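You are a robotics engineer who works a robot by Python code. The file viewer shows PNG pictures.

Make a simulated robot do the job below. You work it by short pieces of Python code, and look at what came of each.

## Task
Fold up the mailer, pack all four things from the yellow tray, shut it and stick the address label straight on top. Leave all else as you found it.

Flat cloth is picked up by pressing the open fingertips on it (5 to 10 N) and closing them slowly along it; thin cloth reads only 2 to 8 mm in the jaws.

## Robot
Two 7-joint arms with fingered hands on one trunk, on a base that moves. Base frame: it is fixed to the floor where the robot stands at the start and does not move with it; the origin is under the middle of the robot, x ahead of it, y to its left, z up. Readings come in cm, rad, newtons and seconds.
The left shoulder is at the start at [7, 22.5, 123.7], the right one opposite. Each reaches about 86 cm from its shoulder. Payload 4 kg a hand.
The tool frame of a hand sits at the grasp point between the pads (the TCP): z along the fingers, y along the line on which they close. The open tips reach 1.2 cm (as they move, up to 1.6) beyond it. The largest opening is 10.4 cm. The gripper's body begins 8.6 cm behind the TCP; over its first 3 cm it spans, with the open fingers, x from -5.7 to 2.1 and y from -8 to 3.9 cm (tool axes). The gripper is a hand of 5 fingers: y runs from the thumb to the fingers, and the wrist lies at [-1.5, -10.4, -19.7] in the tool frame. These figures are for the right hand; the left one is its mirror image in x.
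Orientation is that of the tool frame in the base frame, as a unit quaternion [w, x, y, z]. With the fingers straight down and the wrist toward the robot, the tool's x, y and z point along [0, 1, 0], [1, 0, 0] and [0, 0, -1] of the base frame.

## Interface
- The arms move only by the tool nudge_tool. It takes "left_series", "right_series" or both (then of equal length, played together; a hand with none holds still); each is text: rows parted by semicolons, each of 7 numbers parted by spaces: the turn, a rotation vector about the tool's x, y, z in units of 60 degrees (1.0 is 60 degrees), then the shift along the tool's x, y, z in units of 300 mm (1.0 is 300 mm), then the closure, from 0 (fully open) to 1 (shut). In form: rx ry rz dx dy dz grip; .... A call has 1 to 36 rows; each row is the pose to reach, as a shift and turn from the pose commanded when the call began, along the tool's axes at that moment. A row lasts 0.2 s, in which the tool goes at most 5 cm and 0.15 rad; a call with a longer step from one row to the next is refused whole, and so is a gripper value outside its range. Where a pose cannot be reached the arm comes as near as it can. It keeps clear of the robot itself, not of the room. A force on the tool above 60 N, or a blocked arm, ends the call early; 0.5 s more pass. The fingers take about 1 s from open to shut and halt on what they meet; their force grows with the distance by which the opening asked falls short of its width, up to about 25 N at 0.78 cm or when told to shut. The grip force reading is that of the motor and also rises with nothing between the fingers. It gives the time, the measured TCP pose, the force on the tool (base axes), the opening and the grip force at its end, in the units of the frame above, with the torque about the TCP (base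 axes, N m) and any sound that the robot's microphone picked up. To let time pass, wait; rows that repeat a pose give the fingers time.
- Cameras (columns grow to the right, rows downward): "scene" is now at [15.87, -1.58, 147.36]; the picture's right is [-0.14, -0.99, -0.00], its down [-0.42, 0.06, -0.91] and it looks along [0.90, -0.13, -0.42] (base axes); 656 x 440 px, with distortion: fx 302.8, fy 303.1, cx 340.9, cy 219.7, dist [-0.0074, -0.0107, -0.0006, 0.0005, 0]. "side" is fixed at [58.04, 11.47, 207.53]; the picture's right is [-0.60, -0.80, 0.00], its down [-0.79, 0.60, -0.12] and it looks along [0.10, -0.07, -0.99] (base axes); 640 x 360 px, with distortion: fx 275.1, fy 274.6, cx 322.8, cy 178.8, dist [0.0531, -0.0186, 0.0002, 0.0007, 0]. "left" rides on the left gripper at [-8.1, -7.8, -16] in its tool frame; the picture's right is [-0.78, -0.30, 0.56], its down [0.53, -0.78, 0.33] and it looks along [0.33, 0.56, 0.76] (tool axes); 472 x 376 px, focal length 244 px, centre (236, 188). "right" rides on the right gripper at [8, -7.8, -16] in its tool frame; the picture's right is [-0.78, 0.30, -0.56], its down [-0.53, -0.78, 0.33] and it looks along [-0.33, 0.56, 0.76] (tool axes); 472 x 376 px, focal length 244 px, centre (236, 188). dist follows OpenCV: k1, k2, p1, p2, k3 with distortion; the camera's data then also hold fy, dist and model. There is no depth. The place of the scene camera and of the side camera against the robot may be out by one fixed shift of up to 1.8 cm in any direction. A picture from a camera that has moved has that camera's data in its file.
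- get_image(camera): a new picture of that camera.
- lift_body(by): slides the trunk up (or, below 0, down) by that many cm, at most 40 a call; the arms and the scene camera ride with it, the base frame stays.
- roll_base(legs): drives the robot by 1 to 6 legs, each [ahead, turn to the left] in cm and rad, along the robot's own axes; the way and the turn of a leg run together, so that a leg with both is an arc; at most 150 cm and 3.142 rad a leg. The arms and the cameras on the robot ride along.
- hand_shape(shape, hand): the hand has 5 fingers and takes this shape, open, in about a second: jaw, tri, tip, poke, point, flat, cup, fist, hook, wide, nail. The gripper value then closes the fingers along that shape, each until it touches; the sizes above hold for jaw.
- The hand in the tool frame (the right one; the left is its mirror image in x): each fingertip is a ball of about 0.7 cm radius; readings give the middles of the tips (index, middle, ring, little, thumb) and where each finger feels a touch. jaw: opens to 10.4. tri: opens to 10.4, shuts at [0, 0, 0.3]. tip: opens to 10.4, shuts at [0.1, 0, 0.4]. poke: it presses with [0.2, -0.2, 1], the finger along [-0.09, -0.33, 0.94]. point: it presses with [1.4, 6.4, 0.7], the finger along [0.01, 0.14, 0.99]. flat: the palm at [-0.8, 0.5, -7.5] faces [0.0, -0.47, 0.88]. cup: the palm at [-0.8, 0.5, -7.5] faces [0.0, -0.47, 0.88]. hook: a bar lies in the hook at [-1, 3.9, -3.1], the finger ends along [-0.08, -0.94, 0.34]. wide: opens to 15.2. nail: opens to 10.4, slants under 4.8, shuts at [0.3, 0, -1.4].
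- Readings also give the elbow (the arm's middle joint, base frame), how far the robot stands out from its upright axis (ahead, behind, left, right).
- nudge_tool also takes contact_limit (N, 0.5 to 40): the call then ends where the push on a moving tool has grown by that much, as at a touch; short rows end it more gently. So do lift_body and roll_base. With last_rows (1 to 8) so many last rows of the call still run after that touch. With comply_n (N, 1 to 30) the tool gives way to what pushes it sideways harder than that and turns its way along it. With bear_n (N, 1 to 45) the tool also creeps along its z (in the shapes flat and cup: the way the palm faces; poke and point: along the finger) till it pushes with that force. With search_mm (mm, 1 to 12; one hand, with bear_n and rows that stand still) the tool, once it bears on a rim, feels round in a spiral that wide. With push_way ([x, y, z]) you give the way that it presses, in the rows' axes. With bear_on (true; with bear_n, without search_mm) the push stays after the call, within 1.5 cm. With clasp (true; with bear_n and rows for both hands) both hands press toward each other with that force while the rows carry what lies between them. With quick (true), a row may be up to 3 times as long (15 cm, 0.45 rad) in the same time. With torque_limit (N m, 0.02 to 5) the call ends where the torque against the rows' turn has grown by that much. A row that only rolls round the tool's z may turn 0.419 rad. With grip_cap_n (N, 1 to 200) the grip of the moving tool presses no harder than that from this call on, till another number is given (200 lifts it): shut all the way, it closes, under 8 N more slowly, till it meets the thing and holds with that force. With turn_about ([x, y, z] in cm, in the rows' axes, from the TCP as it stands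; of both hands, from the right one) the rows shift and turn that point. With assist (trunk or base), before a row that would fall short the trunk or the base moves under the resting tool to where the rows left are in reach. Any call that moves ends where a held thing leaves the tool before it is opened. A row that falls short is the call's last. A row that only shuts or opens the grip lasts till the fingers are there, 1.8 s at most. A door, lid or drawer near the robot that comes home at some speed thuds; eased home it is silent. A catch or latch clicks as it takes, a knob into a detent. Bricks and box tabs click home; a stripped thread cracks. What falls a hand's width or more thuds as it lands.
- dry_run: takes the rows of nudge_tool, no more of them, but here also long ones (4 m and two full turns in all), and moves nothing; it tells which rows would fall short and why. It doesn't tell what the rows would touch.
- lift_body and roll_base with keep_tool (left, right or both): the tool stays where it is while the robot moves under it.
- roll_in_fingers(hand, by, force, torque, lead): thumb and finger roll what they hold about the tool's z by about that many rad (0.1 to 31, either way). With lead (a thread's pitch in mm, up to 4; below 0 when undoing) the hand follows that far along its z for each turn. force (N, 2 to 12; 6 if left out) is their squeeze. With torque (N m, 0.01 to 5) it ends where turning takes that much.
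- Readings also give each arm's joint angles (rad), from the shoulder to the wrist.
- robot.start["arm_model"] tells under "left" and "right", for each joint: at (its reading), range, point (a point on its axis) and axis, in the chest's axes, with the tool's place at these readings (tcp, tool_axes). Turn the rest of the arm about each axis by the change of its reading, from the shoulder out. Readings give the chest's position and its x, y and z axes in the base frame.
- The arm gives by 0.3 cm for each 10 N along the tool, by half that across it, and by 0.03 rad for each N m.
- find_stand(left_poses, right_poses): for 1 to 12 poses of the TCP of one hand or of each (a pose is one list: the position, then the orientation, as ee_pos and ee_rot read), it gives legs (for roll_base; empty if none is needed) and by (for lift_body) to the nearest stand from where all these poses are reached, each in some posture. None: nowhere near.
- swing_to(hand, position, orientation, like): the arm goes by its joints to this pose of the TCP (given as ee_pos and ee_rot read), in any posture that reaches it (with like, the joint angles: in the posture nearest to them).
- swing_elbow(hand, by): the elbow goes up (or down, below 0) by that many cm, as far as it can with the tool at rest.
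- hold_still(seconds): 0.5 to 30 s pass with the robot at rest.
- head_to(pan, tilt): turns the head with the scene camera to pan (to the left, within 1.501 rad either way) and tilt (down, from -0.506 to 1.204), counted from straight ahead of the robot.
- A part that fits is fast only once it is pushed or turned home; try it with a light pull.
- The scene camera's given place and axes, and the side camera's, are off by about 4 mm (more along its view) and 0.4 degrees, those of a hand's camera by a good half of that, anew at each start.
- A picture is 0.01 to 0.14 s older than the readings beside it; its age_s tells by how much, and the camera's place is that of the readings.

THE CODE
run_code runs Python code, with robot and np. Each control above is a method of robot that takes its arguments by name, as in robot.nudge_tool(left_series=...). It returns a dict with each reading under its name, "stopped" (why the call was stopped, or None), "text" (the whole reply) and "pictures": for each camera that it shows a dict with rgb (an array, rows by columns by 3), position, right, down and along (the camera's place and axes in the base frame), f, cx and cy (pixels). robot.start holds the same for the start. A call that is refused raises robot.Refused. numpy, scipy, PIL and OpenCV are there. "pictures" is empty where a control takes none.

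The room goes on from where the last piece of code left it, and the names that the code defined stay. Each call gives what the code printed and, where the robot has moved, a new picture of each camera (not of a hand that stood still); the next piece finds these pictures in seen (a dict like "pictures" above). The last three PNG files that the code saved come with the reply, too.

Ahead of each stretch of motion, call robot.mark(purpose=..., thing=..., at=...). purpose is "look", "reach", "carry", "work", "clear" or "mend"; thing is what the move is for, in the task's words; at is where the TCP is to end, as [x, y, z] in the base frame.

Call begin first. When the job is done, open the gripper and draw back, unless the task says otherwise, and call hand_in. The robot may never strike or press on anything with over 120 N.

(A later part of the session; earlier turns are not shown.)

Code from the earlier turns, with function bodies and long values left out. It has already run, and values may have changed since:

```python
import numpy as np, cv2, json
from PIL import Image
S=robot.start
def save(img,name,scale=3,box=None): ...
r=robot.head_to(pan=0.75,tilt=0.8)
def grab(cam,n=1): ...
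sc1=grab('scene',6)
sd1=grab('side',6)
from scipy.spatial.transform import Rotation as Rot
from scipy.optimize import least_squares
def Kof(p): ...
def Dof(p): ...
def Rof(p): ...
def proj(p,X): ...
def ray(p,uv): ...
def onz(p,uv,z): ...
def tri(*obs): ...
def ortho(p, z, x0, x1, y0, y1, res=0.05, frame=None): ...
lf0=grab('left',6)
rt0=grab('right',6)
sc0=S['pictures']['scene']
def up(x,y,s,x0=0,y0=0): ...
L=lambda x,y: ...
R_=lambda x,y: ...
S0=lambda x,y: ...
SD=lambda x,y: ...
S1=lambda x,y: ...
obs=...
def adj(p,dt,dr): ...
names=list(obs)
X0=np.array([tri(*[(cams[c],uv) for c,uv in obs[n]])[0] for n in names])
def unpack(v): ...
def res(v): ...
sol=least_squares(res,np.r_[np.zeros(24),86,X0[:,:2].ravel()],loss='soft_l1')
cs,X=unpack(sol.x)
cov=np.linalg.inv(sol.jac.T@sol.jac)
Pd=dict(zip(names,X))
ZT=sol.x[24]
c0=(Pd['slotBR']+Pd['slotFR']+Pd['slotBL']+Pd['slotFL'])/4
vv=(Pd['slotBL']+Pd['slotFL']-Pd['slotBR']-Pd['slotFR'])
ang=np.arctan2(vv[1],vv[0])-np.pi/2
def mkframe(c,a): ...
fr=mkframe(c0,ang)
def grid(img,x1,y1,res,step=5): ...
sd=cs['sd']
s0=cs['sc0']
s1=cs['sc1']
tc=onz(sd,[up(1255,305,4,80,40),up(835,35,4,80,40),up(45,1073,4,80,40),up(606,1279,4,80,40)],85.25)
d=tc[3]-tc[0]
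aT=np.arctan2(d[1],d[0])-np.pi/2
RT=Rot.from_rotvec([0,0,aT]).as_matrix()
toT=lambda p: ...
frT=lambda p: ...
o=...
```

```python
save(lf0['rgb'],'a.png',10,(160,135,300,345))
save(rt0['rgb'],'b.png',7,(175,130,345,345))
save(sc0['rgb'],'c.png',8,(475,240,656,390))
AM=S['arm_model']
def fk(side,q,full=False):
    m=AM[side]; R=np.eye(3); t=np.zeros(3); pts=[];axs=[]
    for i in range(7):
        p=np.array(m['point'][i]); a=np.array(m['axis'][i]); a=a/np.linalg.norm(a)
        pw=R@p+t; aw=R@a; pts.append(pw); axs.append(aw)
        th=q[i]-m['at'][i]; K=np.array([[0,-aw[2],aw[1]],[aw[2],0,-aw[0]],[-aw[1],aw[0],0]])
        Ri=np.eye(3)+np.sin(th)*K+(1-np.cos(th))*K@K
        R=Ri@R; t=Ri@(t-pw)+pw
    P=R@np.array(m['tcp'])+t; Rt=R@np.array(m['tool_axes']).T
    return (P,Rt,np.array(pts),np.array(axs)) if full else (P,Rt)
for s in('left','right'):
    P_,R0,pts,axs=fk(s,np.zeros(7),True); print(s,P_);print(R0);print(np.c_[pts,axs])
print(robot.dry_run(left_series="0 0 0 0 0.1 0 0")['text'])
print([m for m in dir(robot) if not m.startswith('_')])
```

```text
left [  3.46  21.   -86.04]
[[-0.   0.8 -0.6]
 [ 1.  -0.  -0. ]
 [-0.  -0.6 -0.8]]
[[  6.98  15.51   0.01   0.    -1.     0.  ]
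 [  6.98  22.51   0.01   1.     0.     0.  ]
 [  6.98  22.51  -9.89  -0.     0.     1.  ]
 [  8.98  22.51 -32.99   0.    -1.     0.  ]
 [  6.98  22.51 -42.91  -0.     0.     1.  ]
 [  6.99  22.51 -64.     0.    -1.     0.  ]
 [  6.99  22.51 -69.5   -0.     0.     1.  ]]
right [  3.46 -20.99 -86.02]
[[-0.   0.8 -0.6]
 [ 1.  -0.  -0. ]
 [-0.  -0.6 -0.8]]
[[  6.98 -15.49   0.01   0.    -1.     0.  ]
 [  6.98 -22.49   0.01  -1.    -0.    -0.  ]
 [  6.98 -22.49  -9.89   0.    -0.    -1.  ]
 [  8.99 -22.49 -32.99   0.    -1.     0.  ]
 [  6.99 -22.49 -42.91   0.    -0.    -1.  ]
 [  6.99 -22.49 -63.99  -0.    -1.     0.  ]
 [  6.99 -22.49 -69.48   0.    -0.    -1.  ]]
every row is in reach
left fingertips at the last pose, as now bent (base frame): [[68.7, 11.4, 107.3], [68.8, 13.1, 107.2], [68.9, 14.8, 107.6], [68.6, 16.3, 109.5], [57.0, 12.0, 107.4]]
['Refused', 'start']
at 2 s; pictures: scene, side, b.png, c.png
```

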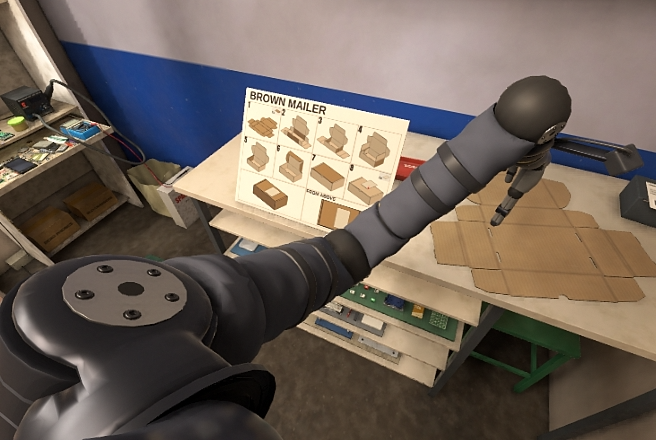

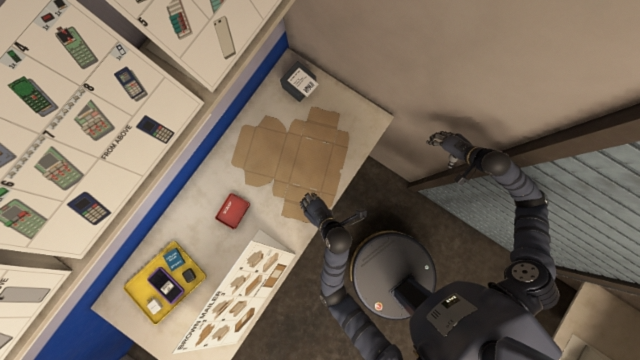

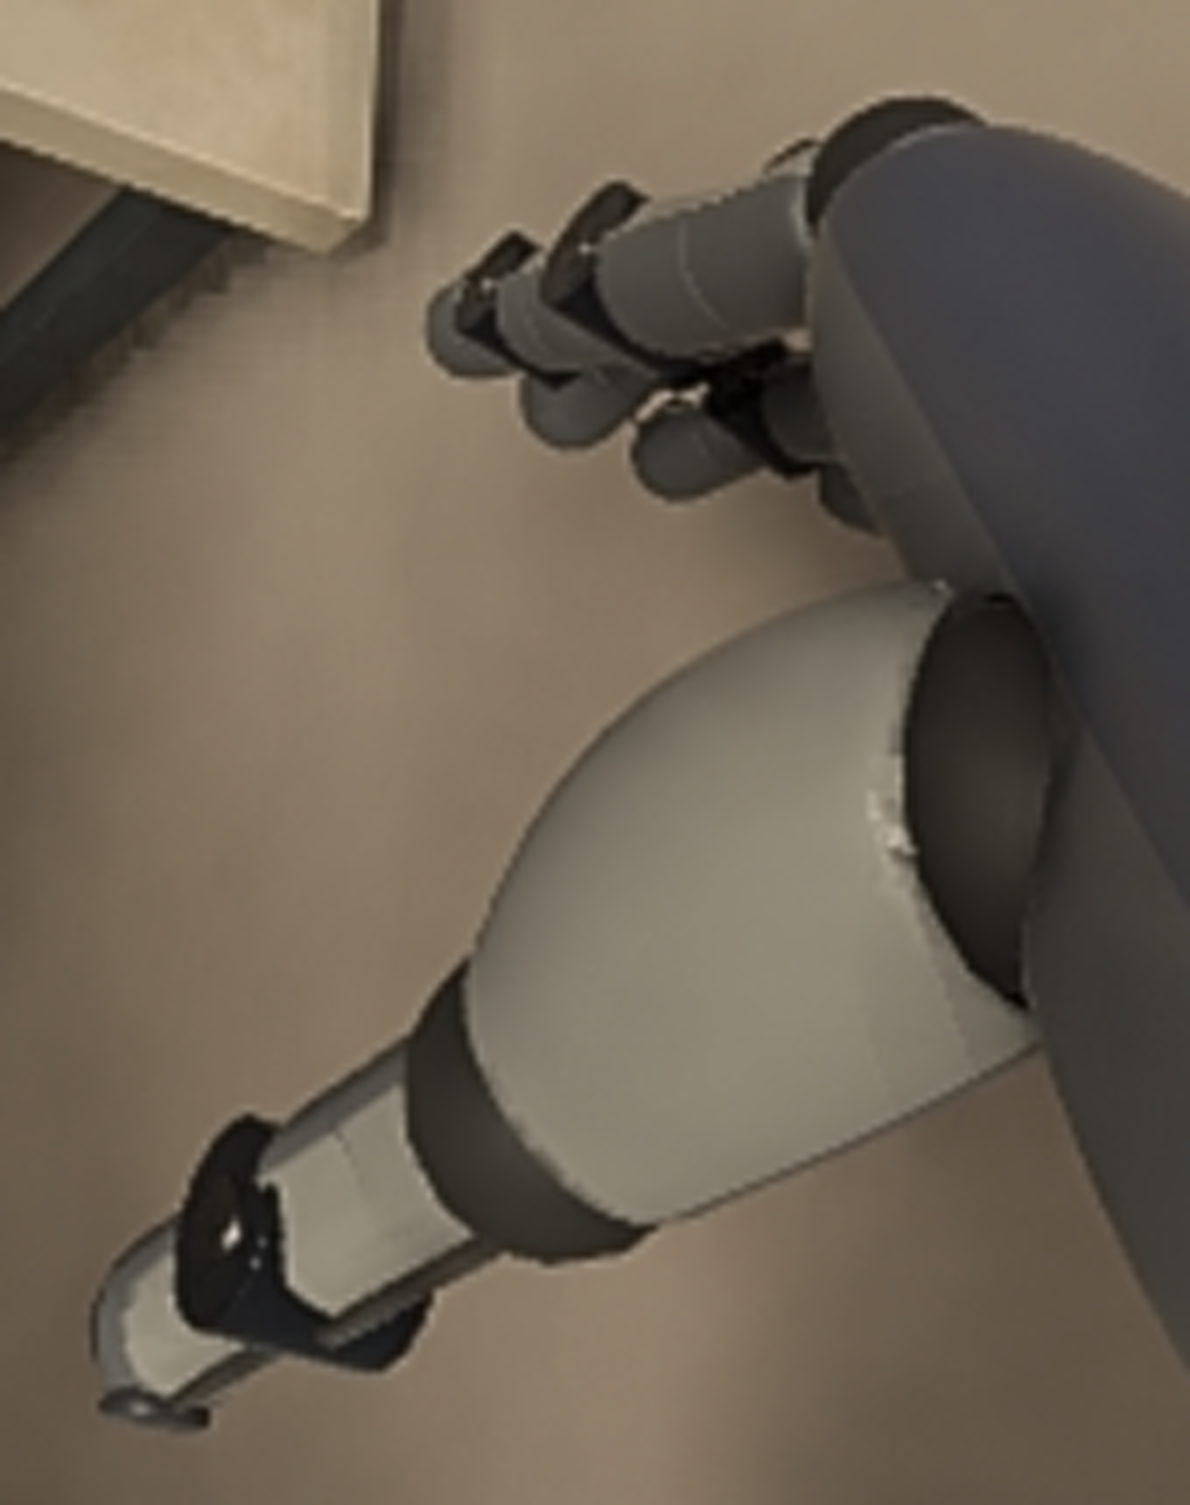

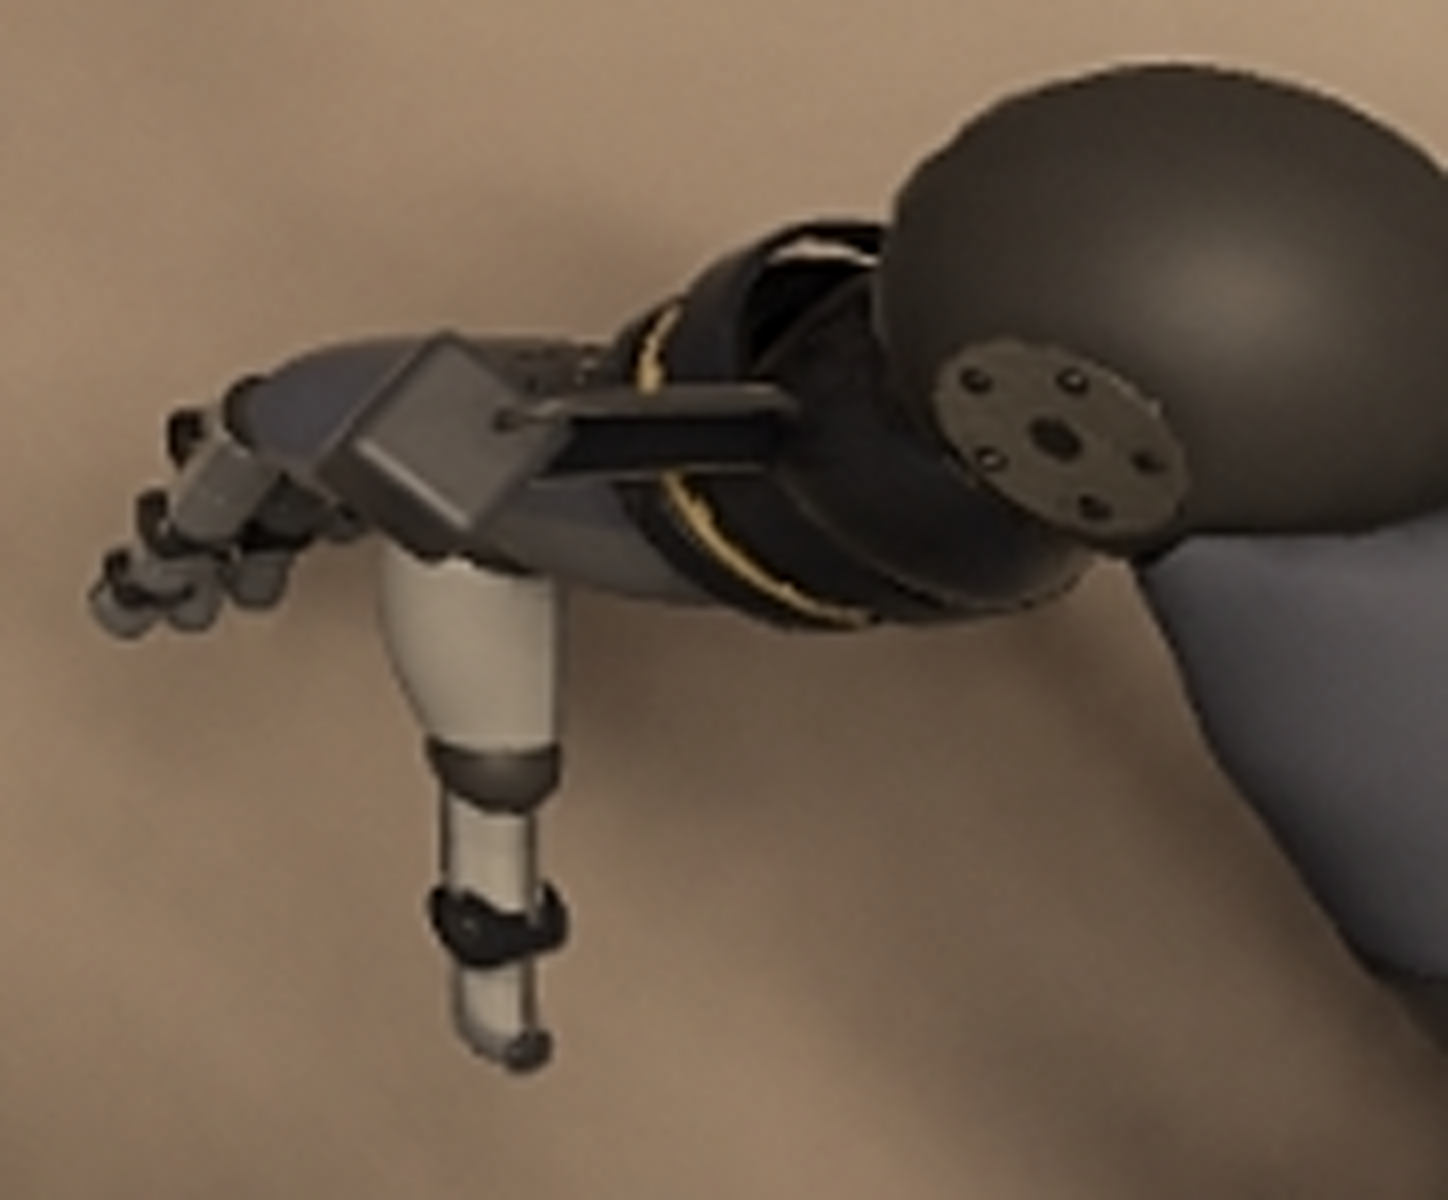

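```python
ZTAB=85.25
def Rz(a): return Rot.from_rotvec([0,0,a]).as_matrix()
def Rx(a): return Rot.from_rotvec([a,0,0]).as_matrix()
def Ry(a): return Rot.from_rotvec([0,a,0]).as_matrix()
D=np.pi/180
RDOWN=np.array([[0,1,0],[1,0,0],[0,0,-1.]])
def q2R(q): return Rot.from_quat([q[1],q[2],q[3],q[0]]).as_matrix()
def R2q(R):
    q=Rot.from_matrix(R).as_quat(); return [float(q[3]),float(q[0]),float(q[1]),float(q[2])]
BOX={'c':np.array([c0[0],c0[1],ZTAB]),'a':float(ang)}
def bw(p): return BOX['c']+np.array(p,float)@Rz(BOX['a']).T
def wb(p): return (np.array(p,float)-BOX['c'])@Rz(BOX['a'])
def ori(psi,tilt=0,roll=0,a=None):
    # psi: yaw of tool y from box u ; tilt>0: tool z swings forward (toward +y) ; roll>0: tool z swings toward tool +x
    a=BOX['a'] if a is None else a
    return Rz(a+psi*D)@RDOWN@Rx(-tilt*D)@Ry(roll*D)
RNG={s:np.array(AM[s]['range']) for s in AM}
def swivel(side,pts):
    s_,e,w=pts[1],pts[3],pts[5]; n=(w-s_)/np.linalg.norm(w-s_)
    dn=np.array([0,0,-1.]); dn=dn-n*(dn@n); dn/=np.linalg.norm(dn)
    out=np.cross(n,dn)*(1 if side=='left' else -1)
    v=e-s_; return np.arctan2(v@out,v@dn)
def ik(side,P,R,sw,q0,it=40):
    # P,R in chest frame
    q=np.array(q0,float)
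    for k in range(it):
        p,r,pts,axs=fk(side,q,True)
        e=np.r_[(P-p)/30,Rot.from_matrix(R@r.T).as_rotvec()]
        J=np.vstack([np.cross(axs,p-pts).T/30,axs.T])
        if sw is not None:
            s0_=swivel(side,pts); g=np.zeros(7)
            for j in range(4):
                pp=pts.copy()
                for m in (3,5):
                    if m>j: pp[m]=pts[m]+1e-4*np.cross(axs[j],pts[m]-pts[j])
                g[j]=(swivel(side,pp)-s0_)/1e-4
            e=np.r_[e,0.5*(sw-s0_)]; J=np.vstack([J,0.5*g])
        if np.abs(e).max()<1e-3: break
        dq=J.T@np.linalg.solve(J@J.T+1e-4*np.eye(len(e)),e)
        q=q+dq*min(1,0.4/np.abs(dq).max())
        q[3]=max(q[3],0.1)
    return q,np.abs(e).max()
def segd(P,a,b):
    t=np.clip((P-a)@(b-a)/((b-a)@(b-a)),0,1); return np.linalg.norm(P-a-t[:,None]*(b-a),axis=1)
def boxd(P,lo,hi): return np.linalg.norm(np.maximum(np.maximum(np.array(lo)-P,P-np.array(hi)),0),axis=1)
def envd(Pw):
    P=toT(Pw); d={}
    d['wall']=np.minimum(P[:,1]+62.0,boxd(P,[8,-70,0],[19,-58,220]))
    d['back']=115.5-P[:,0]
    d['shelf']=boxd(P,[93,-70,140],[120,100,200])
    Q=P.copy(); dy=np.maximum(np.maximum(14-P[:,1],P[:,1]-57),0); Q[:,1]=0
    d['board']=np.hypot(dy,np.minimum(segd(Q,np.array([58.2,0,85.3]),np.array([73.5,0,112])),segd(Q,np.array([78,0,85.3]),np.array([73.5,0,112]))))
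    d['holder']=boxd(P,[91,-55,85],[107,-41.5,93])
    d['red']=boxd(P,[85.5,7,85],[96,21,90])
    return d
def hand_sph(side,P,R):
    sx=1 if side=='right' else -1
    L_=[((8,-7.8,-16),2.6),((4,-8,-16),1.5),((-1.6,-6.5,-14.5),4.0),((-1.7,-2,-10),3.0),((0,1.5,-8),2.0),((-4,1.5,-8),2.0),((0,-4.5,-7),2.0),((0,0,-1),1.5)]
    return np.array([P+R@(np.array(c)*[sx,1,1]) for c,r in L_]),np.array([r for c,r in L_])
def arm_sph(side,q,chest):
    cp,cR=chest; p,r,pts,axs=fk(side,q,True); W=pts@cR.T+cp
    C=[W[1]+(W[3]-W[1])*t for t in np.linspace(0,1,6)]+[W[3]+(W[5]-W[3])*t for t in np.linspace(0.15,1,7)]
    rr=[7.5]+[5.7]*5+[5.0]*7
    hc,hr=hand_sph(side,cR@p+cp,cR@r)
    return np.vstack([C,hc]),np.r_[rr,hr]
def clear(side,q,chest):
    C,rr=arm_sph(side,q,chest); d=envd(C); o={k:(v-rr).min() for k,v in d.items()}
    o['table']=(boxd(toT(C[:16]),[56.5,-62,80],[116,79,85.3])-rr[:16]).min()
    k=min(o,key=o.get); return o[k],k
def chest_at(X,Y,h,z): return (frT([X,Y,z]),Rz(aT+h*D))
QN={'left':np.array([0.5,0.4,-0.3,1.6,0.2,-1.2,0.3]),'right':np.array([0.5,0.4,-0.3,1.6,0.2,-1.2,0.3])}
def scan(side,P,R,chest,sws=(0,15,30,45,60,75)):
    cp,cR=chest; out=[]; q=QN[side]
    for sw in sws:
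        q,e=ik(side,cR.T@(P-cp),cR.T@R,sw*D,q)
        m=np.minimum(q-RNG[side][:,0],RNG[side][:,1]-q)
        c,k=clear(side,q,chest)
        out.append((sw,e<5e-3,round(float(m.min()),2),int(m.argmin())+1,round(float(c),1),k,q.copy()))
    return out
for s in AM: print(s,swivel(s,fk(s,AM[s]['at'],True)[2])/D)
cands={'Rfront':('right',(-12.5,-5,0),ori(15)),'Lhold':('left',(0,7,1),ori(-45)),'Rlid':('right',(25,-12,0),ori(0)),'Llid':('left',(25,12,0),ori(0)),
 'RsideT':('right',(0,-24,0),ori(75)),'RsideI':('right',(0,-24,0),ori(-90,-20)),'Rroll':('right',(0,-18,11),ori(90)),'Rpinch':('right',(0,-11,2.5),ori(90)),
 'LsideT':('left',(0,24,0),ori(-90)),'LsideI':('left',(0,24,0),ori(90,-20)),'Lroll':('left',(0,18,11),ori(-90)),'Lpinch':('left',(0,11,2.5),ori(-90))}
for st in [(27,-14,0,130),(26,-14,10,130),(27,-8,0,130)]:
    ch=chest_at(*st); print(st)
    for n,(s,p,R) in cands.items():
        print('  ',n,' '.join(f"{o[0]}:{'' if o[1] else 'X'}m{o[2]}j{o[3]}/{o[4]}{o[5][:2]}" for o in scan(s,bw(p),R,ch)))
```

```text
left 24.041101262668157
right 48.071623601100306
(27, -14, 0, 130)
   Rfront 0:m0.38j4/10.5ta 15:m0.38j4/10.5ta 30:m0.38j4/6.7wa 45:m0.38j4/0.8wa 60:m0.38j4/-3.8wa 75:m0.38j4/-6.8wa
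   Lhold 0:m0.35j2/11.5ta 15:m0.51j2/11.5ta 30:m0.64j2/10.3bo 45:m0.71j4/8.0bo 60:m0.71j4/6.4bo 75:m0.71j4/5.6bo
   Rlid 0:Xm-2.43j5/-4.2wa 15:Xm-4.19j3/8.5ba 30:Xm-5.35j3/8.2ta 45:Xm-4.64j3/8.5ba 60:Xm-5.06j3/8.5ba 75:Xm-5.07j3/9.0ba
   Llid 0:m0.25j2/4.2re 15:m0.37j2/4.2re 30:m0.47j2/4.2re 45:m0.56j2/2.9bo 60:m0.62j2/1.7bo 75:m0.65j2/1.2bo
   RsideT 0:m0.2j6/1.7ho 15:m0.27j6/1.7ho 30:m0.35j6/1.7ho 45:m0.45j6/1.7ho 60:m0.56j6/1.7ho 75:m0.66j6/0.9wa
   RsideI 0:m0.33j6/4.1ho 15:m0.3j6/4.1ho 30:m0.31j6/4.1ho 45:m0.36j6/4.1ho 60:m0.44j6/1.4wa 75:m0.55j6/-0.7wa
   Rroll 0:m-0.18j6/8.4wa 15:m-0.07j6/8.4wa 30:m0.06j6/6.5wa 45:m0.2j6/3.1wa 60:m0.35j6/0.5wa 75:m0.5j6/-1.3wa
   Rpinch 0:m0.01j6/8.8ho 15:m0.11j6/8.8ho 30:m0.24j6/8.8ho 45:m0.39j6/6.0wa 60:m0.54j6/3.2wa 75:m0.69j6/1.4wa
   LsideT 0:m0.34j6/-0.1bo 15:m0.48j6/-0.1bo 30:m0.6j4/-0.1bo 45:m0.6j4/-0.1bo 60:m0.6j4/-0.0bo 75:m0.6j4/-0.0bo
   LsideI 0:m-0.13j6/8.3bo 15:m-0.16j6/8.3bo 30:m-0.12j6/8.0bo 45:m-0.03j6/6.4bo 60:m-0.04j7/5.3bo 75:m-0.18j7/4.7bo
   Lroll 0:m0.13j6/6.6bo 15:m0.28j6/6.6bo 30:m0.45j6/6.3bo 45:m0.45j4/5.9bo 60:m0.45j4/5.7bo 75:m0.45j4/5.5bo
   Lpinch 0:m0.36j2/9.9bo 15:m0.54j2/8.2bo 30:m0.71j2/6.2bo 45:m0.73j4/4.7bo 60:m0.73j4/3.7bo 75:m0.73j4/3.2bo
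(26, -14, 10, 130)
   Rfront 0:m0.29j2/10.5ta 15:m0.32j4/10.5ta 30:m0.32j4/8.3wa 45:m0.32j4/2.7wa 60:m0.32j4/-2.4wa 75:m0.32j4/-5.9wa
   Lhold 0:m0.25j2/11.5ta 15:m0.38j2/11.5ta 30:m0.49j2/11.5ta 45:m0.57j2/10.2bo 60:m0.61j2/8.9bo 75:m0.62j2/8.3bo
   Rlid 0:m0.47j2/7.8ba 15:m0.54j2/7.8ba 30:m0.56j4/7.8ba 45:m0.56j4/7.8ba 60:m0.56j4/7.8ba 75:m0.56j4/7.8ba
   Llid 0:m0.08j2/4.2re 15:m0.14j2/4.2re 30:m0.2j2/4.2re 45:m0.24j2/4.2re 60:m0.27j2/4.2re 75:m0.29j2/4.2re
   RsideT 0:m0.11j6/1.7ho 15:m0.2j6/1.7ho 30:m0.3j6/1.7ho 45:m0.42j6/1.7ho 60:m0.54j6/1.5wa 75:m0.66j6/-0.2wa
   RsideI 0:m0.3j6/4.1ho 15:m0.27j6/4.1ho 30:m0.28j6/4.1ho 45:m0.33j6/4.1ho 60:m0.42j6/1.2wa 75:m0.53j6/-1.1wa
   Rroll 0:m-0.25j6/8.4wa 15:m-0.13j6/8.4wa 30:m0.02j6/6.7wa 45:m0.17j6/3.0wa 60:m0.34j6/-0.0wa 75:m0.5j6/-2.0wa
   Rpinch 0:m-0.05j6/8.8ho 15:m0.06j6/8.8ho 30:m0.2j6/8.8ho 45:m0.36j6/5.8wa 60:m0.53j6/2.7wa 75:m0.69j6/0.6wa
   LsideT 0:m0.37j6/-0.1bo 15:m0.5j6/-0.1bo 30:m0.66j6/-0.0bo 45:m0.76j4/-0.0bo 60:m0.76j4/-0.0bo 75:m0.76j4/-0.0bo
   LsideI 0:m-0.08j6/8.3bo 15:m-0.11j6/8.3bo 30:m-0.08j6/8.3bo 45:m0.01j6/7.5bo 60:m0.06j7/6.6bo 75:m-0.07j7/6.1bo
   Lroll 0:m0.18j6/6.6bo 15:m0.31j6/6.6bo 30:m0.48j6/6.6bo 45:m0.63j4/6.2bo 60:m0.63j4/6.0bo 75:m0.63j4/5.9bo
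   Lpinch 0:m0.27j2/10.0bo 15:m0.43j2/8.7bo 30:m0.57j2/7.1bo 45:m0.68j2/5.8bo 60:m0.75j2/4.9bo 75:m0.78j2/4.5bo
(27, -8, 0, 130)
   Rfront 0:m0.33j2/10.5ta 15:m0.41j4/10.5ta 30:m0.41j4/10.5ta 45:m0.41j4/7.6wa 60:m0.41j4/2.5wa 75:m0.41j4/-1.5wa
   Lhold 0:m0.27j2/11.5ta 15:m0.41j2/11.3bo 30:m0.52j2/8.4bo 45:m0.6j2/6.3bo 60:m0.64j2/5.0bo 75:m0.64j2/4.4bo
   Rlid 0:Xm0.2j4/5.5ho 15:Xm-4.93j3/9.2ta 30:Xm-4.93j3/7.0ta 45:Xm-4.98j5/9.0ba 60:Xm-5.18j3/8.0ta 75:Xm-5.43j3/6.8ta
   Llid 0:m0.17j2/4.2re 15:m0.27j2/4.2re 30:m0.35j2/3.2bo 45:m0.42j2/1.8bo 60:m0.47j2/0.9bo 75:m0.5j2/0.5bo
   RsideT 0:m0.23j6/1.7ho 15:m0.28j6/1.7ho 30:m0.34j6/1.7ho 45:m0.41j6/1.7ho 60:m0.48j6/1.7ho 75:m0.52j4/1.7ho
   RsideI 0:m0.38j6/4.1ho 15:m0.35j6/4.1ho 30:m0.37j6/4.1ho 45:m0.41j6/4.1ho 60:m0.49j6/4.1ho 75:m0.6j6/3.5wa
   Rroll 0:m-0.2j6/8.4wa 15:m-0.11j6/8.4wa 30:m0.01j6/8.4wa 45:m0.14j6/7.5wa 60:m0.28j6/5.1wa 75:m0.41j6/3.5wa
   Rpinch 0:m-0.04j6/8.8ho 15:m0.06j6/8.8ho 30:m0.18j6/8.8ho 45:m0.32j6/8.8ho 60:m0.46j6/7.4wa 75:m0.61j6/5.6wa
   LsideT 0:m0.4j2/-0.1bo 15:m0.57j6/-0.1bo 30:m0.6j4/-0.1bo 45:m0.6j4/-0.0bo 60:m0.6j4/-0.0bo 75:m0.6j4/-0.0bo
   LsideI 0:m-0.15j6/8.3bo 15:m-0.17j6/8.3bo 30:m-0.12j6/6.4bo 45:m-0.03j6/5.0bo 60:m-0.16j7/4.0bo 75:m-0.29j7/3.5bo
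   Lroll 0:m0.21j6/6.6bo 15:m0.34j6/6.4bo 30:m0.49j4/5.8bo 45:m0.49j4/5.2bo 60:m0.49j4/5.0bo 75:m0.49j4/5.0bo
   Lpinch 0:m0.31j2/8.7bo 15:m0.48j2/6.6bo 30:m0.62j2/4.7bo 45:m0.74j2/3.3bo 60:m0.81j4/2.4bo 75:m0.81j4/1.9bo
at 2 s; pictures: none, as the robot has not moved
```

```python
from scipy.spatial.transform import Slerp
ST={'r':r}; CMD={}; GR={'left':0.0,'right':0.0}; LOG=[]
def meas(s): r=ST['r']; return np.array(r[s+'_ee_pos'],float),q2R(r[s+'_ee_rot'])
def chest_now():
    r=ST['r']; A=np.array(r['chest axes'],float).T; u,_,vt=np.linalg.svd(A); return np.array(r['chest position'],float),u@vt
def qnow(s): return np.array(ST['r'][s+'_joint angles'],float)
def sync(*ss):
    for s in ss or ('left','right'): CMD[s]=meas(s)
sync()
def tipsw(s):
    P,R=meas(s); return P+np.array(ST['r'][s+'_fingertips'])@R.T
def show(r=None,sides=('left','right')):
    r=r or ST['r']
    print('t',r['clock'],'stopped:',r['stopped'],'chest z',r['chest position'][2])
    known=set(S.keys())
    for k in r:
        if k not in known and k not in('taken',): print('  ',k,':',r[k])
    ch=chest_now()
    for s in sides:
        P,R=meas(s); F=np.array(r[s+'_contact_force'])@Rz(BOX['a'])
        print(f"  {s} box {wb(P)} err {(P-CMD[s][0])@Rz(BOX['a'])} rot {Rot.from_matrix(R.T@CMD[s][1]).magnitude():.3f} F {F} w {r[s+'_grip_width']} gf {r[s+'_gripper_force']} sw {swivel(s,fk(s,qnow(s),True)[2])/D:.0f} clr {clear(s,qnow(s),ch)[0]:.1f} {clear(s,qnow(s),ch)[1]} q {qnow(s)}")
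def upd(r): ST['r']=r; LOG.append({k:v for k,v in r.items() if k!='pictures'}); return r
def rowstr(s,poses):
    P0,R0=CMD[s]; o=[]
    for P,R,g in poses:
        rv=Rot.from_matrix(R0.T@R).as_rotvec()/(60*D); d=R0.T@(P-P0)/30
        o.append(' '.join(f'{x:.5f}' for x in np.r_[rv,d,np.clip(g,0,1)]))
    return '; '.join(o)
def dense(s,wps,start=None,rnd=0):
    # wps: list of (P,R,g) (None keeps the last); returns fine path
    cur=start or (CMD[s][0],CMD[s][1],GR[s]); pts=[cur]
    for w in wps:
        P=cur[0] if w[0] is None else np.array(w[0],float); R=cur[1] if w[1] is None else w[1]; g=cur[2] if len(w)<3 or w[2] is None else w[2]
        rv=Rot.from_matrix(cur[1].T@R).as_rotvec()
        n=int(max(np.linalg.norm(P-cur[0])/0.1,np.linalg.norm(rv)/0.004,abs(g-cur[2])/0.01,1))
        Rs=Rot.from_rotvec(np.outer(np.arange(1,n+1)/n,rv)).as_matrix()
        for i in range(1,n+1): pts.append((cur[0]+(P-cur[0])*i/n,cur[1]@Rs[i-1],cur[2]+(g-cur[2])*i/n))
        cur=(P,R,g)
    if rnd>0 and len(pts)>4:
        Ps=np.array([p[0] for p in pts]); k=int(rnd/0.1); N=len(Ps); cs_=np.vstack([np.zeros(3),np.cumsum(Ps,0)])
        for i in range(N):
            h=min(k,i,N-1-i); pts[i]=((cs_[i+h+1]-cs_[i-h])/(2*h+1),pts[i][1],pts[i][2])
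    return pts
def cost(pts,v,w,gv=0.2):
    Ps=np.array([p[0] for p in pts]); Rs=Rot.from_matrix(np.array([p[1] for p in pts])); gs=np.array([p[2] for p in pts])
    return np.r_[0,np.cumsum(np.maximum.reduce([np.linalg.norm(np.diff(Ps,axis=0),axis=1)/v,(Rs[:-1].inv()*Rs[1:]).magnitude()/w,np.abs(np.diff(gs))/gv])+1e-9)]
def sample(pts,c,n,ease=True):
    w=np.ones(n)
    if ease and n>=5: w[0]=w[-1]=0.45; w[1]=w[-2]=0.85
    t=np.cumsum(w)/w.sum()*c[-1]; o=[]
    for x in t:
        i=int(np.clip(np.searchsorted(c,x),1,len(c)-1)); f=np.clip((x-c[i-1])/(c[i]-c[i-1]),0,1)
        a,b=pts[i-1],pts[i]; o.append((a[0]+(b[0]-a[0])*f,b[1] if f>.5 else a[1],a[2]+(b[2]-a[2])*f))
    o[-1]=pts[-1]; return o
def plan(left=None,right=None,v=3.5,w=0.12,rnd=0,start={}):
    ps={s:dense(s,x,start.get(s),rnd) for s,x in (('left',left),('right',right)) if x}
    c={s:cost(p,v,w) for s,p in ps.items()}; m=max(x[-1] for x in c.values())
    n=int(np.ceil(m+(1.4 if m>3.6 else 0)-1e-6)); n=max(n,1)
    return {s:sample(ps[s],c[s],n) for s in ps}
def predict(pl,chest=None,q0={},keep=True,verbose=True):
    ch=chest or chest_now(); out={}
    for s,rows in pl.items():
        q=q0.get(s,qnow(s)); sw=swivel(s,fk(s,q,True)[2]) if keep else None; worst=(99,'',0); wm=(9,0,0); we=0
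        for i,(P,R,g) in enumerate(rows):
            q,e=ik(s,ch[1].T@(P-ch[0]),ch[1].T@R,sw,q); c,k=clear(s,q,ch); m=np.minimum(q-RNG[s][:,0],RNG[s][:,1]-q)
            if c<worst[0]: worst=(round(c,1),k,i)
            if m.min()<wm[0]: wm=(round(m.min(),2),int(m.argmin())+1,i)
            we=max(we,e)
        out[s]=q
        if verbose: print(' pred',s,len(rows),'rows clr',worst,'jmargin',wm,'ikerr %.3f'%we,'sw %.0f'%(swivel(s,fk(s,q,True)[2])/D),q)
    return out
def dry(pl):
    n=len(next(iter(pl.values()))); idx=list(range(n)) if n<=36 else [int(round(x)) for x in np.linspace(0,n-1,36)]
    t=robot.dry_run(**{s+'_series':rowstr(s,[x[i] for i in idx]) for s,x in pl.items()})['text']; print(' dry:',' | '.join(l for l in t.split('\n') if 'fingertips at' not in l)); return t
import re
def cmd_from_dry(s):
    t=robot.dry_run(**{s+'_series':f'0 0 0 0 0 0 {GR[s]:.3f}'})['text']
    l=[x for x in t.split('\n') if x.startswith(s+' fingertips')][0]
    T_=np.array(json.loads(l[l.index('[['):])); tt=np.array(ST['r'][s+'_fingertips'])
    R=meas(s)[1]; return (T_-tt@R.T).mean(0),R
def run(pl,quiet=False,**kw):
    n=len(next(iter(pl.values()))); nch=int(np.ceil(n/36)); sz=int(np.ceil(n/nch))
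    for a in range(0,n,sz):
        r=upd(robot.nudge_tool(**{s+'_series':rowstr(s,x[a:a+sz]) for s,x in pl.items()},**kw))
        for s,x in pl.items():
            P,R,g=x[a:a+sz][-1]; GR[s]=g
            if r['stopped'] or 'bear_n' in kw or 'comply_n' in kw or np.linalg.norm(meas(s)[0]-P)>0.6: CMD[s]=cmd_from_dry(s)
            else: CMD[s]=(P,R)
        if r['stopped']: break
    if not quiet: show(r)
    return r
def mark(purpose,thing,P): robot.mark(purpose=purpose,thing=thing,at=[round(float(x),1) for x in P])
STAND=(28,-12,13,133.8); chS=chest_at(*STAND); ch0=chest_now()
def ride(P,R,a,b): return b[0]+b[1]@a[1].T@(P-a[0]), b[1]@a[1].T@R
def tcp_for(tip,R,off): return bw(tip)-R@np.array(off,float)
RL=ori(-30); PL=tcp_for((-5.5,4,0),RL,(-1.4,6.4,0.7))
RR=ori(-5,-10); PR=tcp_for((28.3,-12.5,0),RR,(0.5,2.4,-0.2))
for nm,(s,P,R) in {'Lhold':('left',PL,RL),'Lhov':('left',PL+[0,0,22],RL),'Rlid':('right',PR,RR),'Rhov':('right',bw((0,-12,25)),RR),'Rtop':('right',bw((3,-12,18)),ori(-5,35))}.items():
    print(nm,chS[1].T@(P-chS[0]),' '.join(f"{o[0]}:{'' if o[1] else 'X'}m{o[2]}j{o[3]}/{o[4]}{o[5][:2]}" for o in scan(s,P,R,chS)))
print(cmd_from_dry('left')[0],meas('left')[0])
```

```text
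Lhold [ 32.65 -13.51 -47.85] 0:m0.35j2/11.2ta 15:m0.42j2/11.2ta 30:m0.47j2/11.2ta 45:m0.48j2/11.2ta 60:m0.45j2/11.2ta 75:m0.39j2/10.5bo
Lhov [ 32.65 -13.51 -25.85] 0:m0.06j2/19.7ta 15:m0.01j6/17.3ta 30:m-0.01j6/13.3bo 45:m0.02j6/10.9bo 60:m0.11j6/10.2bo 75:m0.23j6/11.4bo
Rlid [ 71.06 -30.41 -48.33] 0:m0.17j4/5.6ba 15:m0.16j4/5.6ba 30:m0.16j4/5.6ba 45:m0.16j4/5.6ba 60:m0.16j4/5.6ba 75:m0.16j4/5.6ba
Rhov [ 45.27 -32.6  -23.55] 0:m-0.18j6/14.4ta 15:m-0.1j6/14.7wa 30:m0.03j6/8.2wa 45:m0.2j6/2.6wa 60:m0.35j4/-1.8wa 75:m0.35j4/-4.5wa
Rtop [ 48.25 -32.26 -30.55] 0:m0.29j4/15.4ho 15:m0.29j4/15.4ho 30:m0.29j4/11.0wa 45:m0.29j4/4.7wa 60:m0.29j4/-0.5wa 75:m0.29j4/-4.4wa
[ 59.91  12.01 107.6 ] [ 59.84  11.92 107.61]
at 2 s; pictures: scene, side
```

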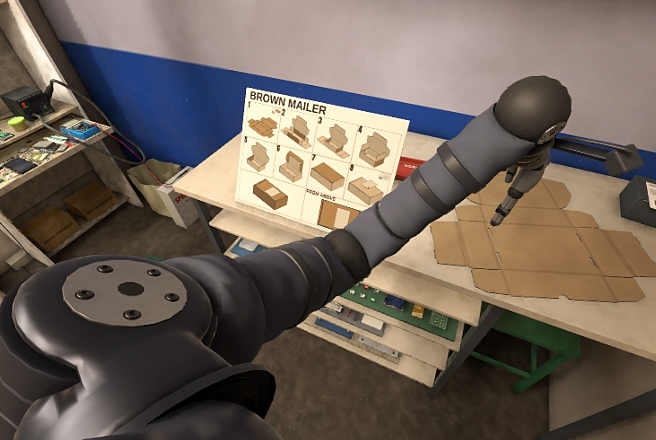

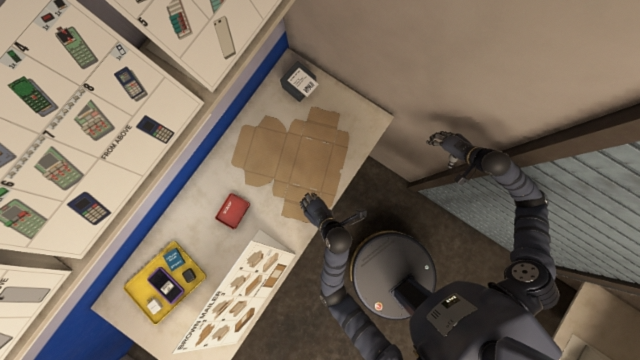

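```python
STAND=(28,-12,13,123.8); chS=chest_at(*STAND)
for nm,(s,P,R) in {'Lhold':('left',PL,RL),'Rlid':('right',PR,RR),'Rtop':('right',bw((3,-12,18)),ori(-5,35))}.items():
    print(nm,chS[1].T@(P-chS[0]),' '.join(f"{o[0]}:{'' if o[1] else 'X'}m{o[2]}j{o[3]}/{o[4]}{o[5][:2]}" for o in scan(s,P,R,chS)))
PRr=np.array([52,-21,96.]); RRr=ori(2,0,a=0); PLr=np.array([43,7,96.]); RLr=ori(-20,0,a=0)
for s,P,R in (('right',PRr,RRr),('left',PLr,RLr)):
    print(s,' '.join(f"{o[0]}:{'' if o[1] else 'X'}m{o[2]}j{o[3]}/{o[4]}{o[5][:2]}" for o in scan(s,P,R,ch0)))
qR=scan('right',PRr,RRr,ch0,(15,22))[-1][-1]; qL=scan('left',PLr,RLr,ch0,(15,25))[-1][-1]; print(qR,qL)
print([round(clear('right',qnow('right')*(1-t)+qR*t,ch0)[0],1) for t in np.linspace(0,1,8)])
def drive_sim(legs,X,Y,h):
    o=[]
    for d,a in legs:
        for i in range(8):
            h+=a/16/D; X+=d/8*np.cos(h*D); Y+=d/8*np.sin(h*D); h+=a/16/D; o.append((X,Y,h))
    return o
h0=(-aT+ST['r']['robot x, y, heading'][2])/D
for legs in ([[30.3,-0.13],[0,0.70]],):
    o=drive_sim(legs,0,0,h0); print(o[-1])
    print([(round(clear('right',qR,chest_at(*x,123.8))[0]),round(clear('left',qL,chest_at(*x,123.8))[0])) for x in o])
pl=plan(left=[(PLr,RLr)],right=[(PRr,RRr,0)]); predict(pl); predict(pl,keep=False); dry(pl)
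```

```text
Lhold [ 32.65 -13.51 -37.85] 0:m0.26j2/11.1ta 15:m0.35j2/11.2ta 30:m0.33j6/9.1ta 45:m0.33j6/7.7bo 60:m0.37j6/6.0bo 75:m0.4j2/5.4bo
Rlid [ 71.06 -30.41 -38.33] 0:m0.53j2/5.6ba 15:m0.63j2/5.6ba 30:m0.72j2/5.6ba 45:m0.76j4/5.6ba 60:m0.76j4/5.6ba 75:m0.76j4/5.6ba
Rtop [ 48.25 -32.26 -20.55] 0:m0.1j4/8.9ta 15:m0.1j4/10.5ta 30:m0.1j4/8.7wa 45:m0.1j4/2.4wa 60:m0.1j4/-2.7wa 75:m0.1j4/-6.2wa
right 0:m0.21j6/19.1wa 15:m0.24j6/17.9wa 30:m0.3j6/11.6wa 45:m0.4j6/6.1wa 60:m0.41j4/1.7wa 75:m0.42j4/-1.3wa
left 0:m0.14j6/25.2bo 15:m0.16j6/25.2bo 30:m0.21j4/22.1ta 45:m0.21j4/20.0ta 60:m0.21j4/20.6bo 75:m0.21j4/21.0bo
[ 0.37  0.33 -0.2   2.1   0.27 -1.74  0.31] [ 0.37  0.27 -0.59  2.3   0.25 -1.82  0.44]
[np.float64(2.3), np.float64(3.5), np.float64(4.6), np.float64(6.0), np.float64(7.8), np.float64(9.9), np.float64(12.3), np.float64(14.9)]
(np.float64(27.889821625783732), np.float64(-11.788798737826607), np.float64(13.469438323089879))
[(13, 20), (12, 16), (10, 13), (9, 9), (8, 7), (6, 5), (4, 3), (2, 3), (5, 1), (7, 1), (8, 3), (10, 5), (8, 6), (6, 8), (5, 7), (4, 3)]
 pred left 8 rows clr (np.float64(18.7), 'table', 1) jmargin (np.float64(0.08), 6, 2) ikerr 0.001 sw 24 [ 0.36  0.26 -0.58  2.31  0.24 -1.82  0.42]
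 pred right 8 rows clr (np.float64(2.8), 'wall', 0) jmargin (np.float64(0.35), 6, 0) ikerr 0.001 sw 48 [ 0.53  0.68 -0.53  2.1   0.52 -1.58  0.69]
 pred left 8 rows clr (np.float64(18.7), 'table', 1) jmargin (np.float64(0.08), 6, 2) ikerr 0.001 sw 25 [ 0.37  0.27 -0.6   2.31  0.25 -1.82  0.44]
 pred right 8 rows clr (np.float64(2.8), 'wall', 0) jmargin (np.float64(0.35), 6, 0) ikerr 0.001 sw 44 [ 0.49  0.63 -0.46  2.1   0.48 -1.62  0.63]
 dry: every row is in reach
at 2 s; pictures: scene, side
```

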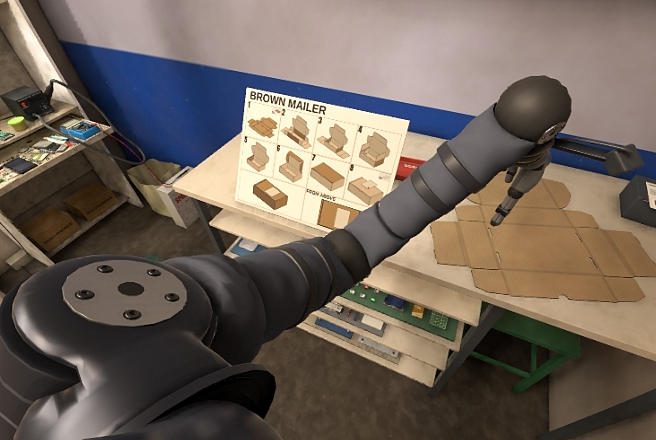

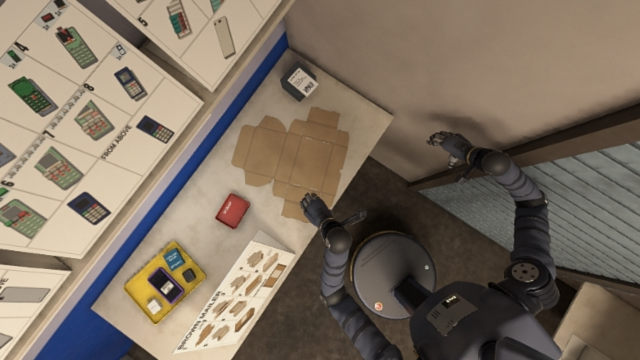

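```python
PRr=np.array([49,-17,94.]); RRr=ori(2,0,a=0); PLr=np.array([42,6,95.]); RLr=ori(-22,0,a=0)
qR=scan('right',PRr,RRr,ch0,(15,20))[-1][-1]; qL=scan('left',PLr,RLr,ch0,(15,22))[-1][-1]
o=drive_sim([[30.3,-0.13],[0,0.70]],0,0,h0)
print([(round(clear('right',qR,chest_at(*x,129.8))[0]),round(clear('left',qL,chest_at(*x,129.8))[0])) for x in o])
mark('reach','mailer',PRr)
upd(robot.hand_shape(shape='nail',hand='right')); upd(robot.hand_shape(shape='point',hand='left'))
print(ST['r']['right_fingertips'],ST['r']['left_fingertips'])
upd(robot.swing_to(hand='right',position=PRr.tolist(),orientation=R2q(RRr),like=qR.tolist())); CMD['right']=(PRr,RRr); show()
mark('reach','mailer',PLr)
pl=plan(left=[(PLr,RLr)],right=[(None,None,0.56)]); t=dry(pl)
if t.startswith('every'): run(pl)
print(ST['r']['right_fingertips'],ST['r']['left_fingertips'])
```

```text
[(16, 23), (15, 20), (13, 17), (12, 14), (10, 12), (9, 9), (9, 7), (7, 6), (9, 5), (10, 6), (11, 7), (12, 9), (13, 11), (11, 12), (10, 8), (9, 5)]
[[0.06, 5.85, 0.18], [-0.89, -0.41, -4.76], [-2.45, -0.73, -5.4], [-3.49, -0.7, -6.09], [0.01, -6.03, 0.2]] [[-1.46, 6.42, -0.13], [0.95, -0.7, -5.45], [2.44, -0.94, -5.94], [3.72, -1.07, -6.11], [-1.83, 3.3, -2.68]]
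t 5.7 stopped: None chest z 123.74
  left box [-9.3  18.38 22.36] err [-0.   -0.04  0.  ] rot 0.000 F [0.39 0.33 0.  ] w 0.0 gf 0.1 sw 24 clr 19.2 board q [ 0.88  0.15 -0.43  1.77  0.25 -1.92  0.48]
  right box [-35.8    2.57   8.74] err [-0.03  0.06 -0.01] rot 0.001 F [-0.28 -0.03  0.8 ] w 10.39 gf 0.0 sw 33 clr 12.2 wall q [ 0.36  0.44 -0.44  2.17  0.28 -1.7   0.57]
 dry: every row is in reach
t 7.8 stopped: None chest z 123.76
   left joints allow a turn about the tool's z of : [4.189, -0.524]
   right joints allow a turn about the tool's z of : [0.524, -4.014]
  left box [-27.    24.85   9.86] err [-0.05 -0.02  0.11] rot 0.002 F [-0.    0.64  0.4 ] w 0.0 gf 0.1 sw 33 clr 22.0 table q [ 0.42  0.36 -0.71  2.31  0.31 -1.75  0.56]
  right box [-35.78   2.56   8.76] err [-0.01  0.05  0.01] rot 0.003 F [-0.02  0.14  0.  ] w 4.37 gf 0.0 sw 33 clr 12.1 wall q [ 0.36  0.44 -0.44  2.17  0.28 -1.7   0.57]
[[0.05, 2.87, -1.33], [-0.89, -0.41, -4.76], [-2.57, -0.7, -5.58], [-3.59, -0.84, -6.16], [0.05, -2.99, -1.54]] [[-1.39, 6.28, 0.01], [0.85, -0.72, -5.76], [2.52, -1.11, -6.22], [3.75, -0.99, -6.68], [-1.85, 3.11, -2.74]]
at 8 s; pictures: scene, right, left, side
```

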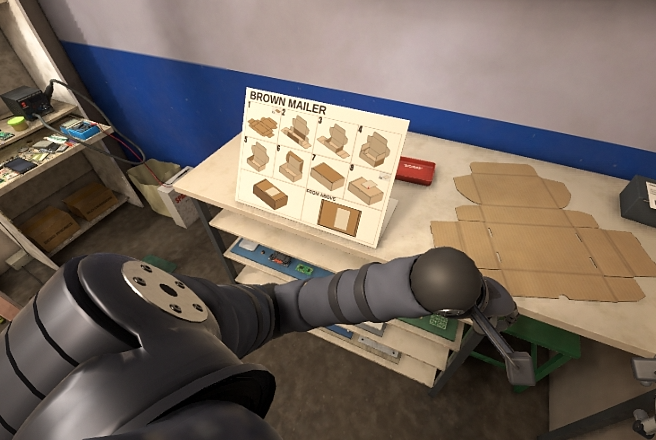

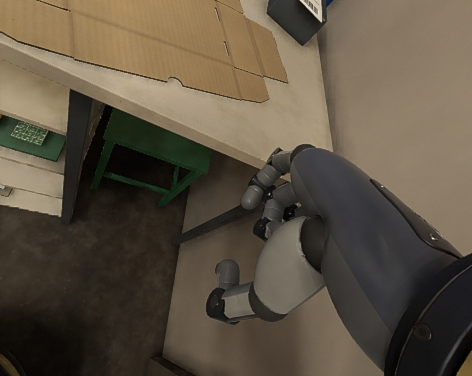

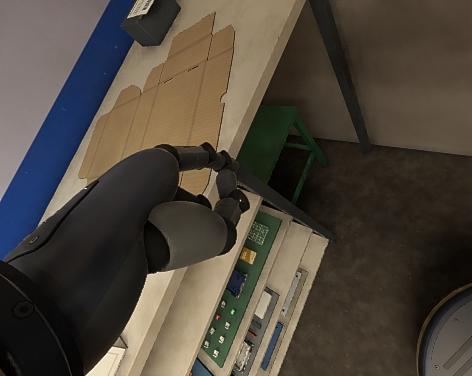

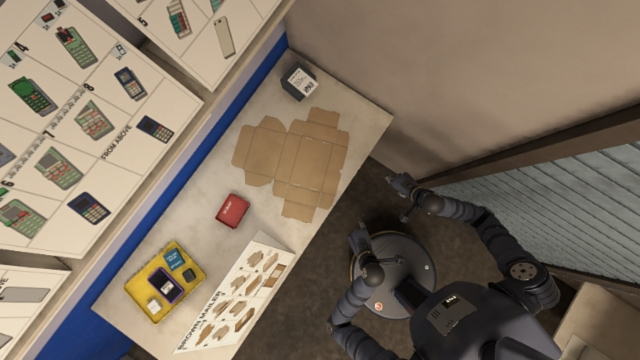

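```python
rt1=grab('right',6); lf1=grab('left',6); sc2=grab('scene',4); sd2=grab('side',6); R1=dict(ST['r'])
save(rt1['rgb'],'a.png',7,(190,130,350,340))
save(sc2['rgb'],'b.png',8,(230,130,415,255))
save(lf1['rgb'],'c.png',6,(60,0,270,265))
ch0=chest_now()
print([(round(clear('right',qnow('right'),chest_at(*x,129.8))[0]),round(clear('left',qnow('left'),chest_at(*x,129.8))[0])) for x in o])
print(ST['r']['text'])
```

```text
[(11, 22), (9, 19), (8, 16), (6, 13), (5, 9), (4, 6), (5, 4), (4, 2), (4, 2), (5, 3), (5, 5), (7, 7), (8, 10), (10, 12), (12, 8), (11, 5)]
clock: 7.8
left_ee_pos: [41.97, 5.95, 95.11]
left_ee_rot: [0.001, 0.829, 0.56, 0.0]
left_contact_force: [-0.4, 0.5, 0.4]
left_wrist_torque: [0.03, 0.0, -0.01]
left_grip_width: 0.0
left_gripper_force: 0.1
left_shape: point
left_fingertips: [[-1.39, 6.28, 0.01], [0.85, -0.72, -5.76], [2.52, -1.11, -6.22], [3.75, -0.99, -6.68], [-1.85, 3.11, -2.74]]
left_joint angles: [0.421, 0.363, -0.709, 2.311, 0.311, -1.751, 0.557]
left_elbow: [20.99, 33.12, 95.74]
right_ee_pos: [48.96, -16.97, 94.01]
right_ee_rot: [0.001, 0.695, 0.719, 0.001]
right_contact_force: [-0.1, 0.1, 0.0]
right_wrist_torque: [-0.01, -0.03, 0.05]
right_grip_width: 4.37
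right_gripper_force: 0.0
right_shape: nail
right_fingertips: [[0.05, 2.87, -1.33], [-0.89, -0.41, -4.76], [-2.57, -0.7, -5.58], [-3.59, -0.84, -6.16], [0.05, -2.99, -1.54]]
right_joint angles: [0.363, 0.443, -0.436, 2.175, 0.279, -1.698, 0.574]
right_elbow: [19.64, -35.72, 95.77]
left joints allow a turn about the tool's z of: [4.189, -0.524]
right joints allow a turn about the tool's z of: [0.524, -4.014]
trunk travel left (down, up): [-73.2, 20.8]
robot x, y, heading: [0.0, -0.21, -0.006]
stands out: [55.8, 27.0, 40.4, 43.2]
chest position: [0.16, 0.08, 123.76]
chest axes: [[1.0, 0.0, -0.0002], [0.0, 1.0, 0.0], [0.0002, 0.0, 1.0]]
head pan, tilt: [0.75, 0.801]
at 8 s; pictures: a.png, b.png, c.png
```

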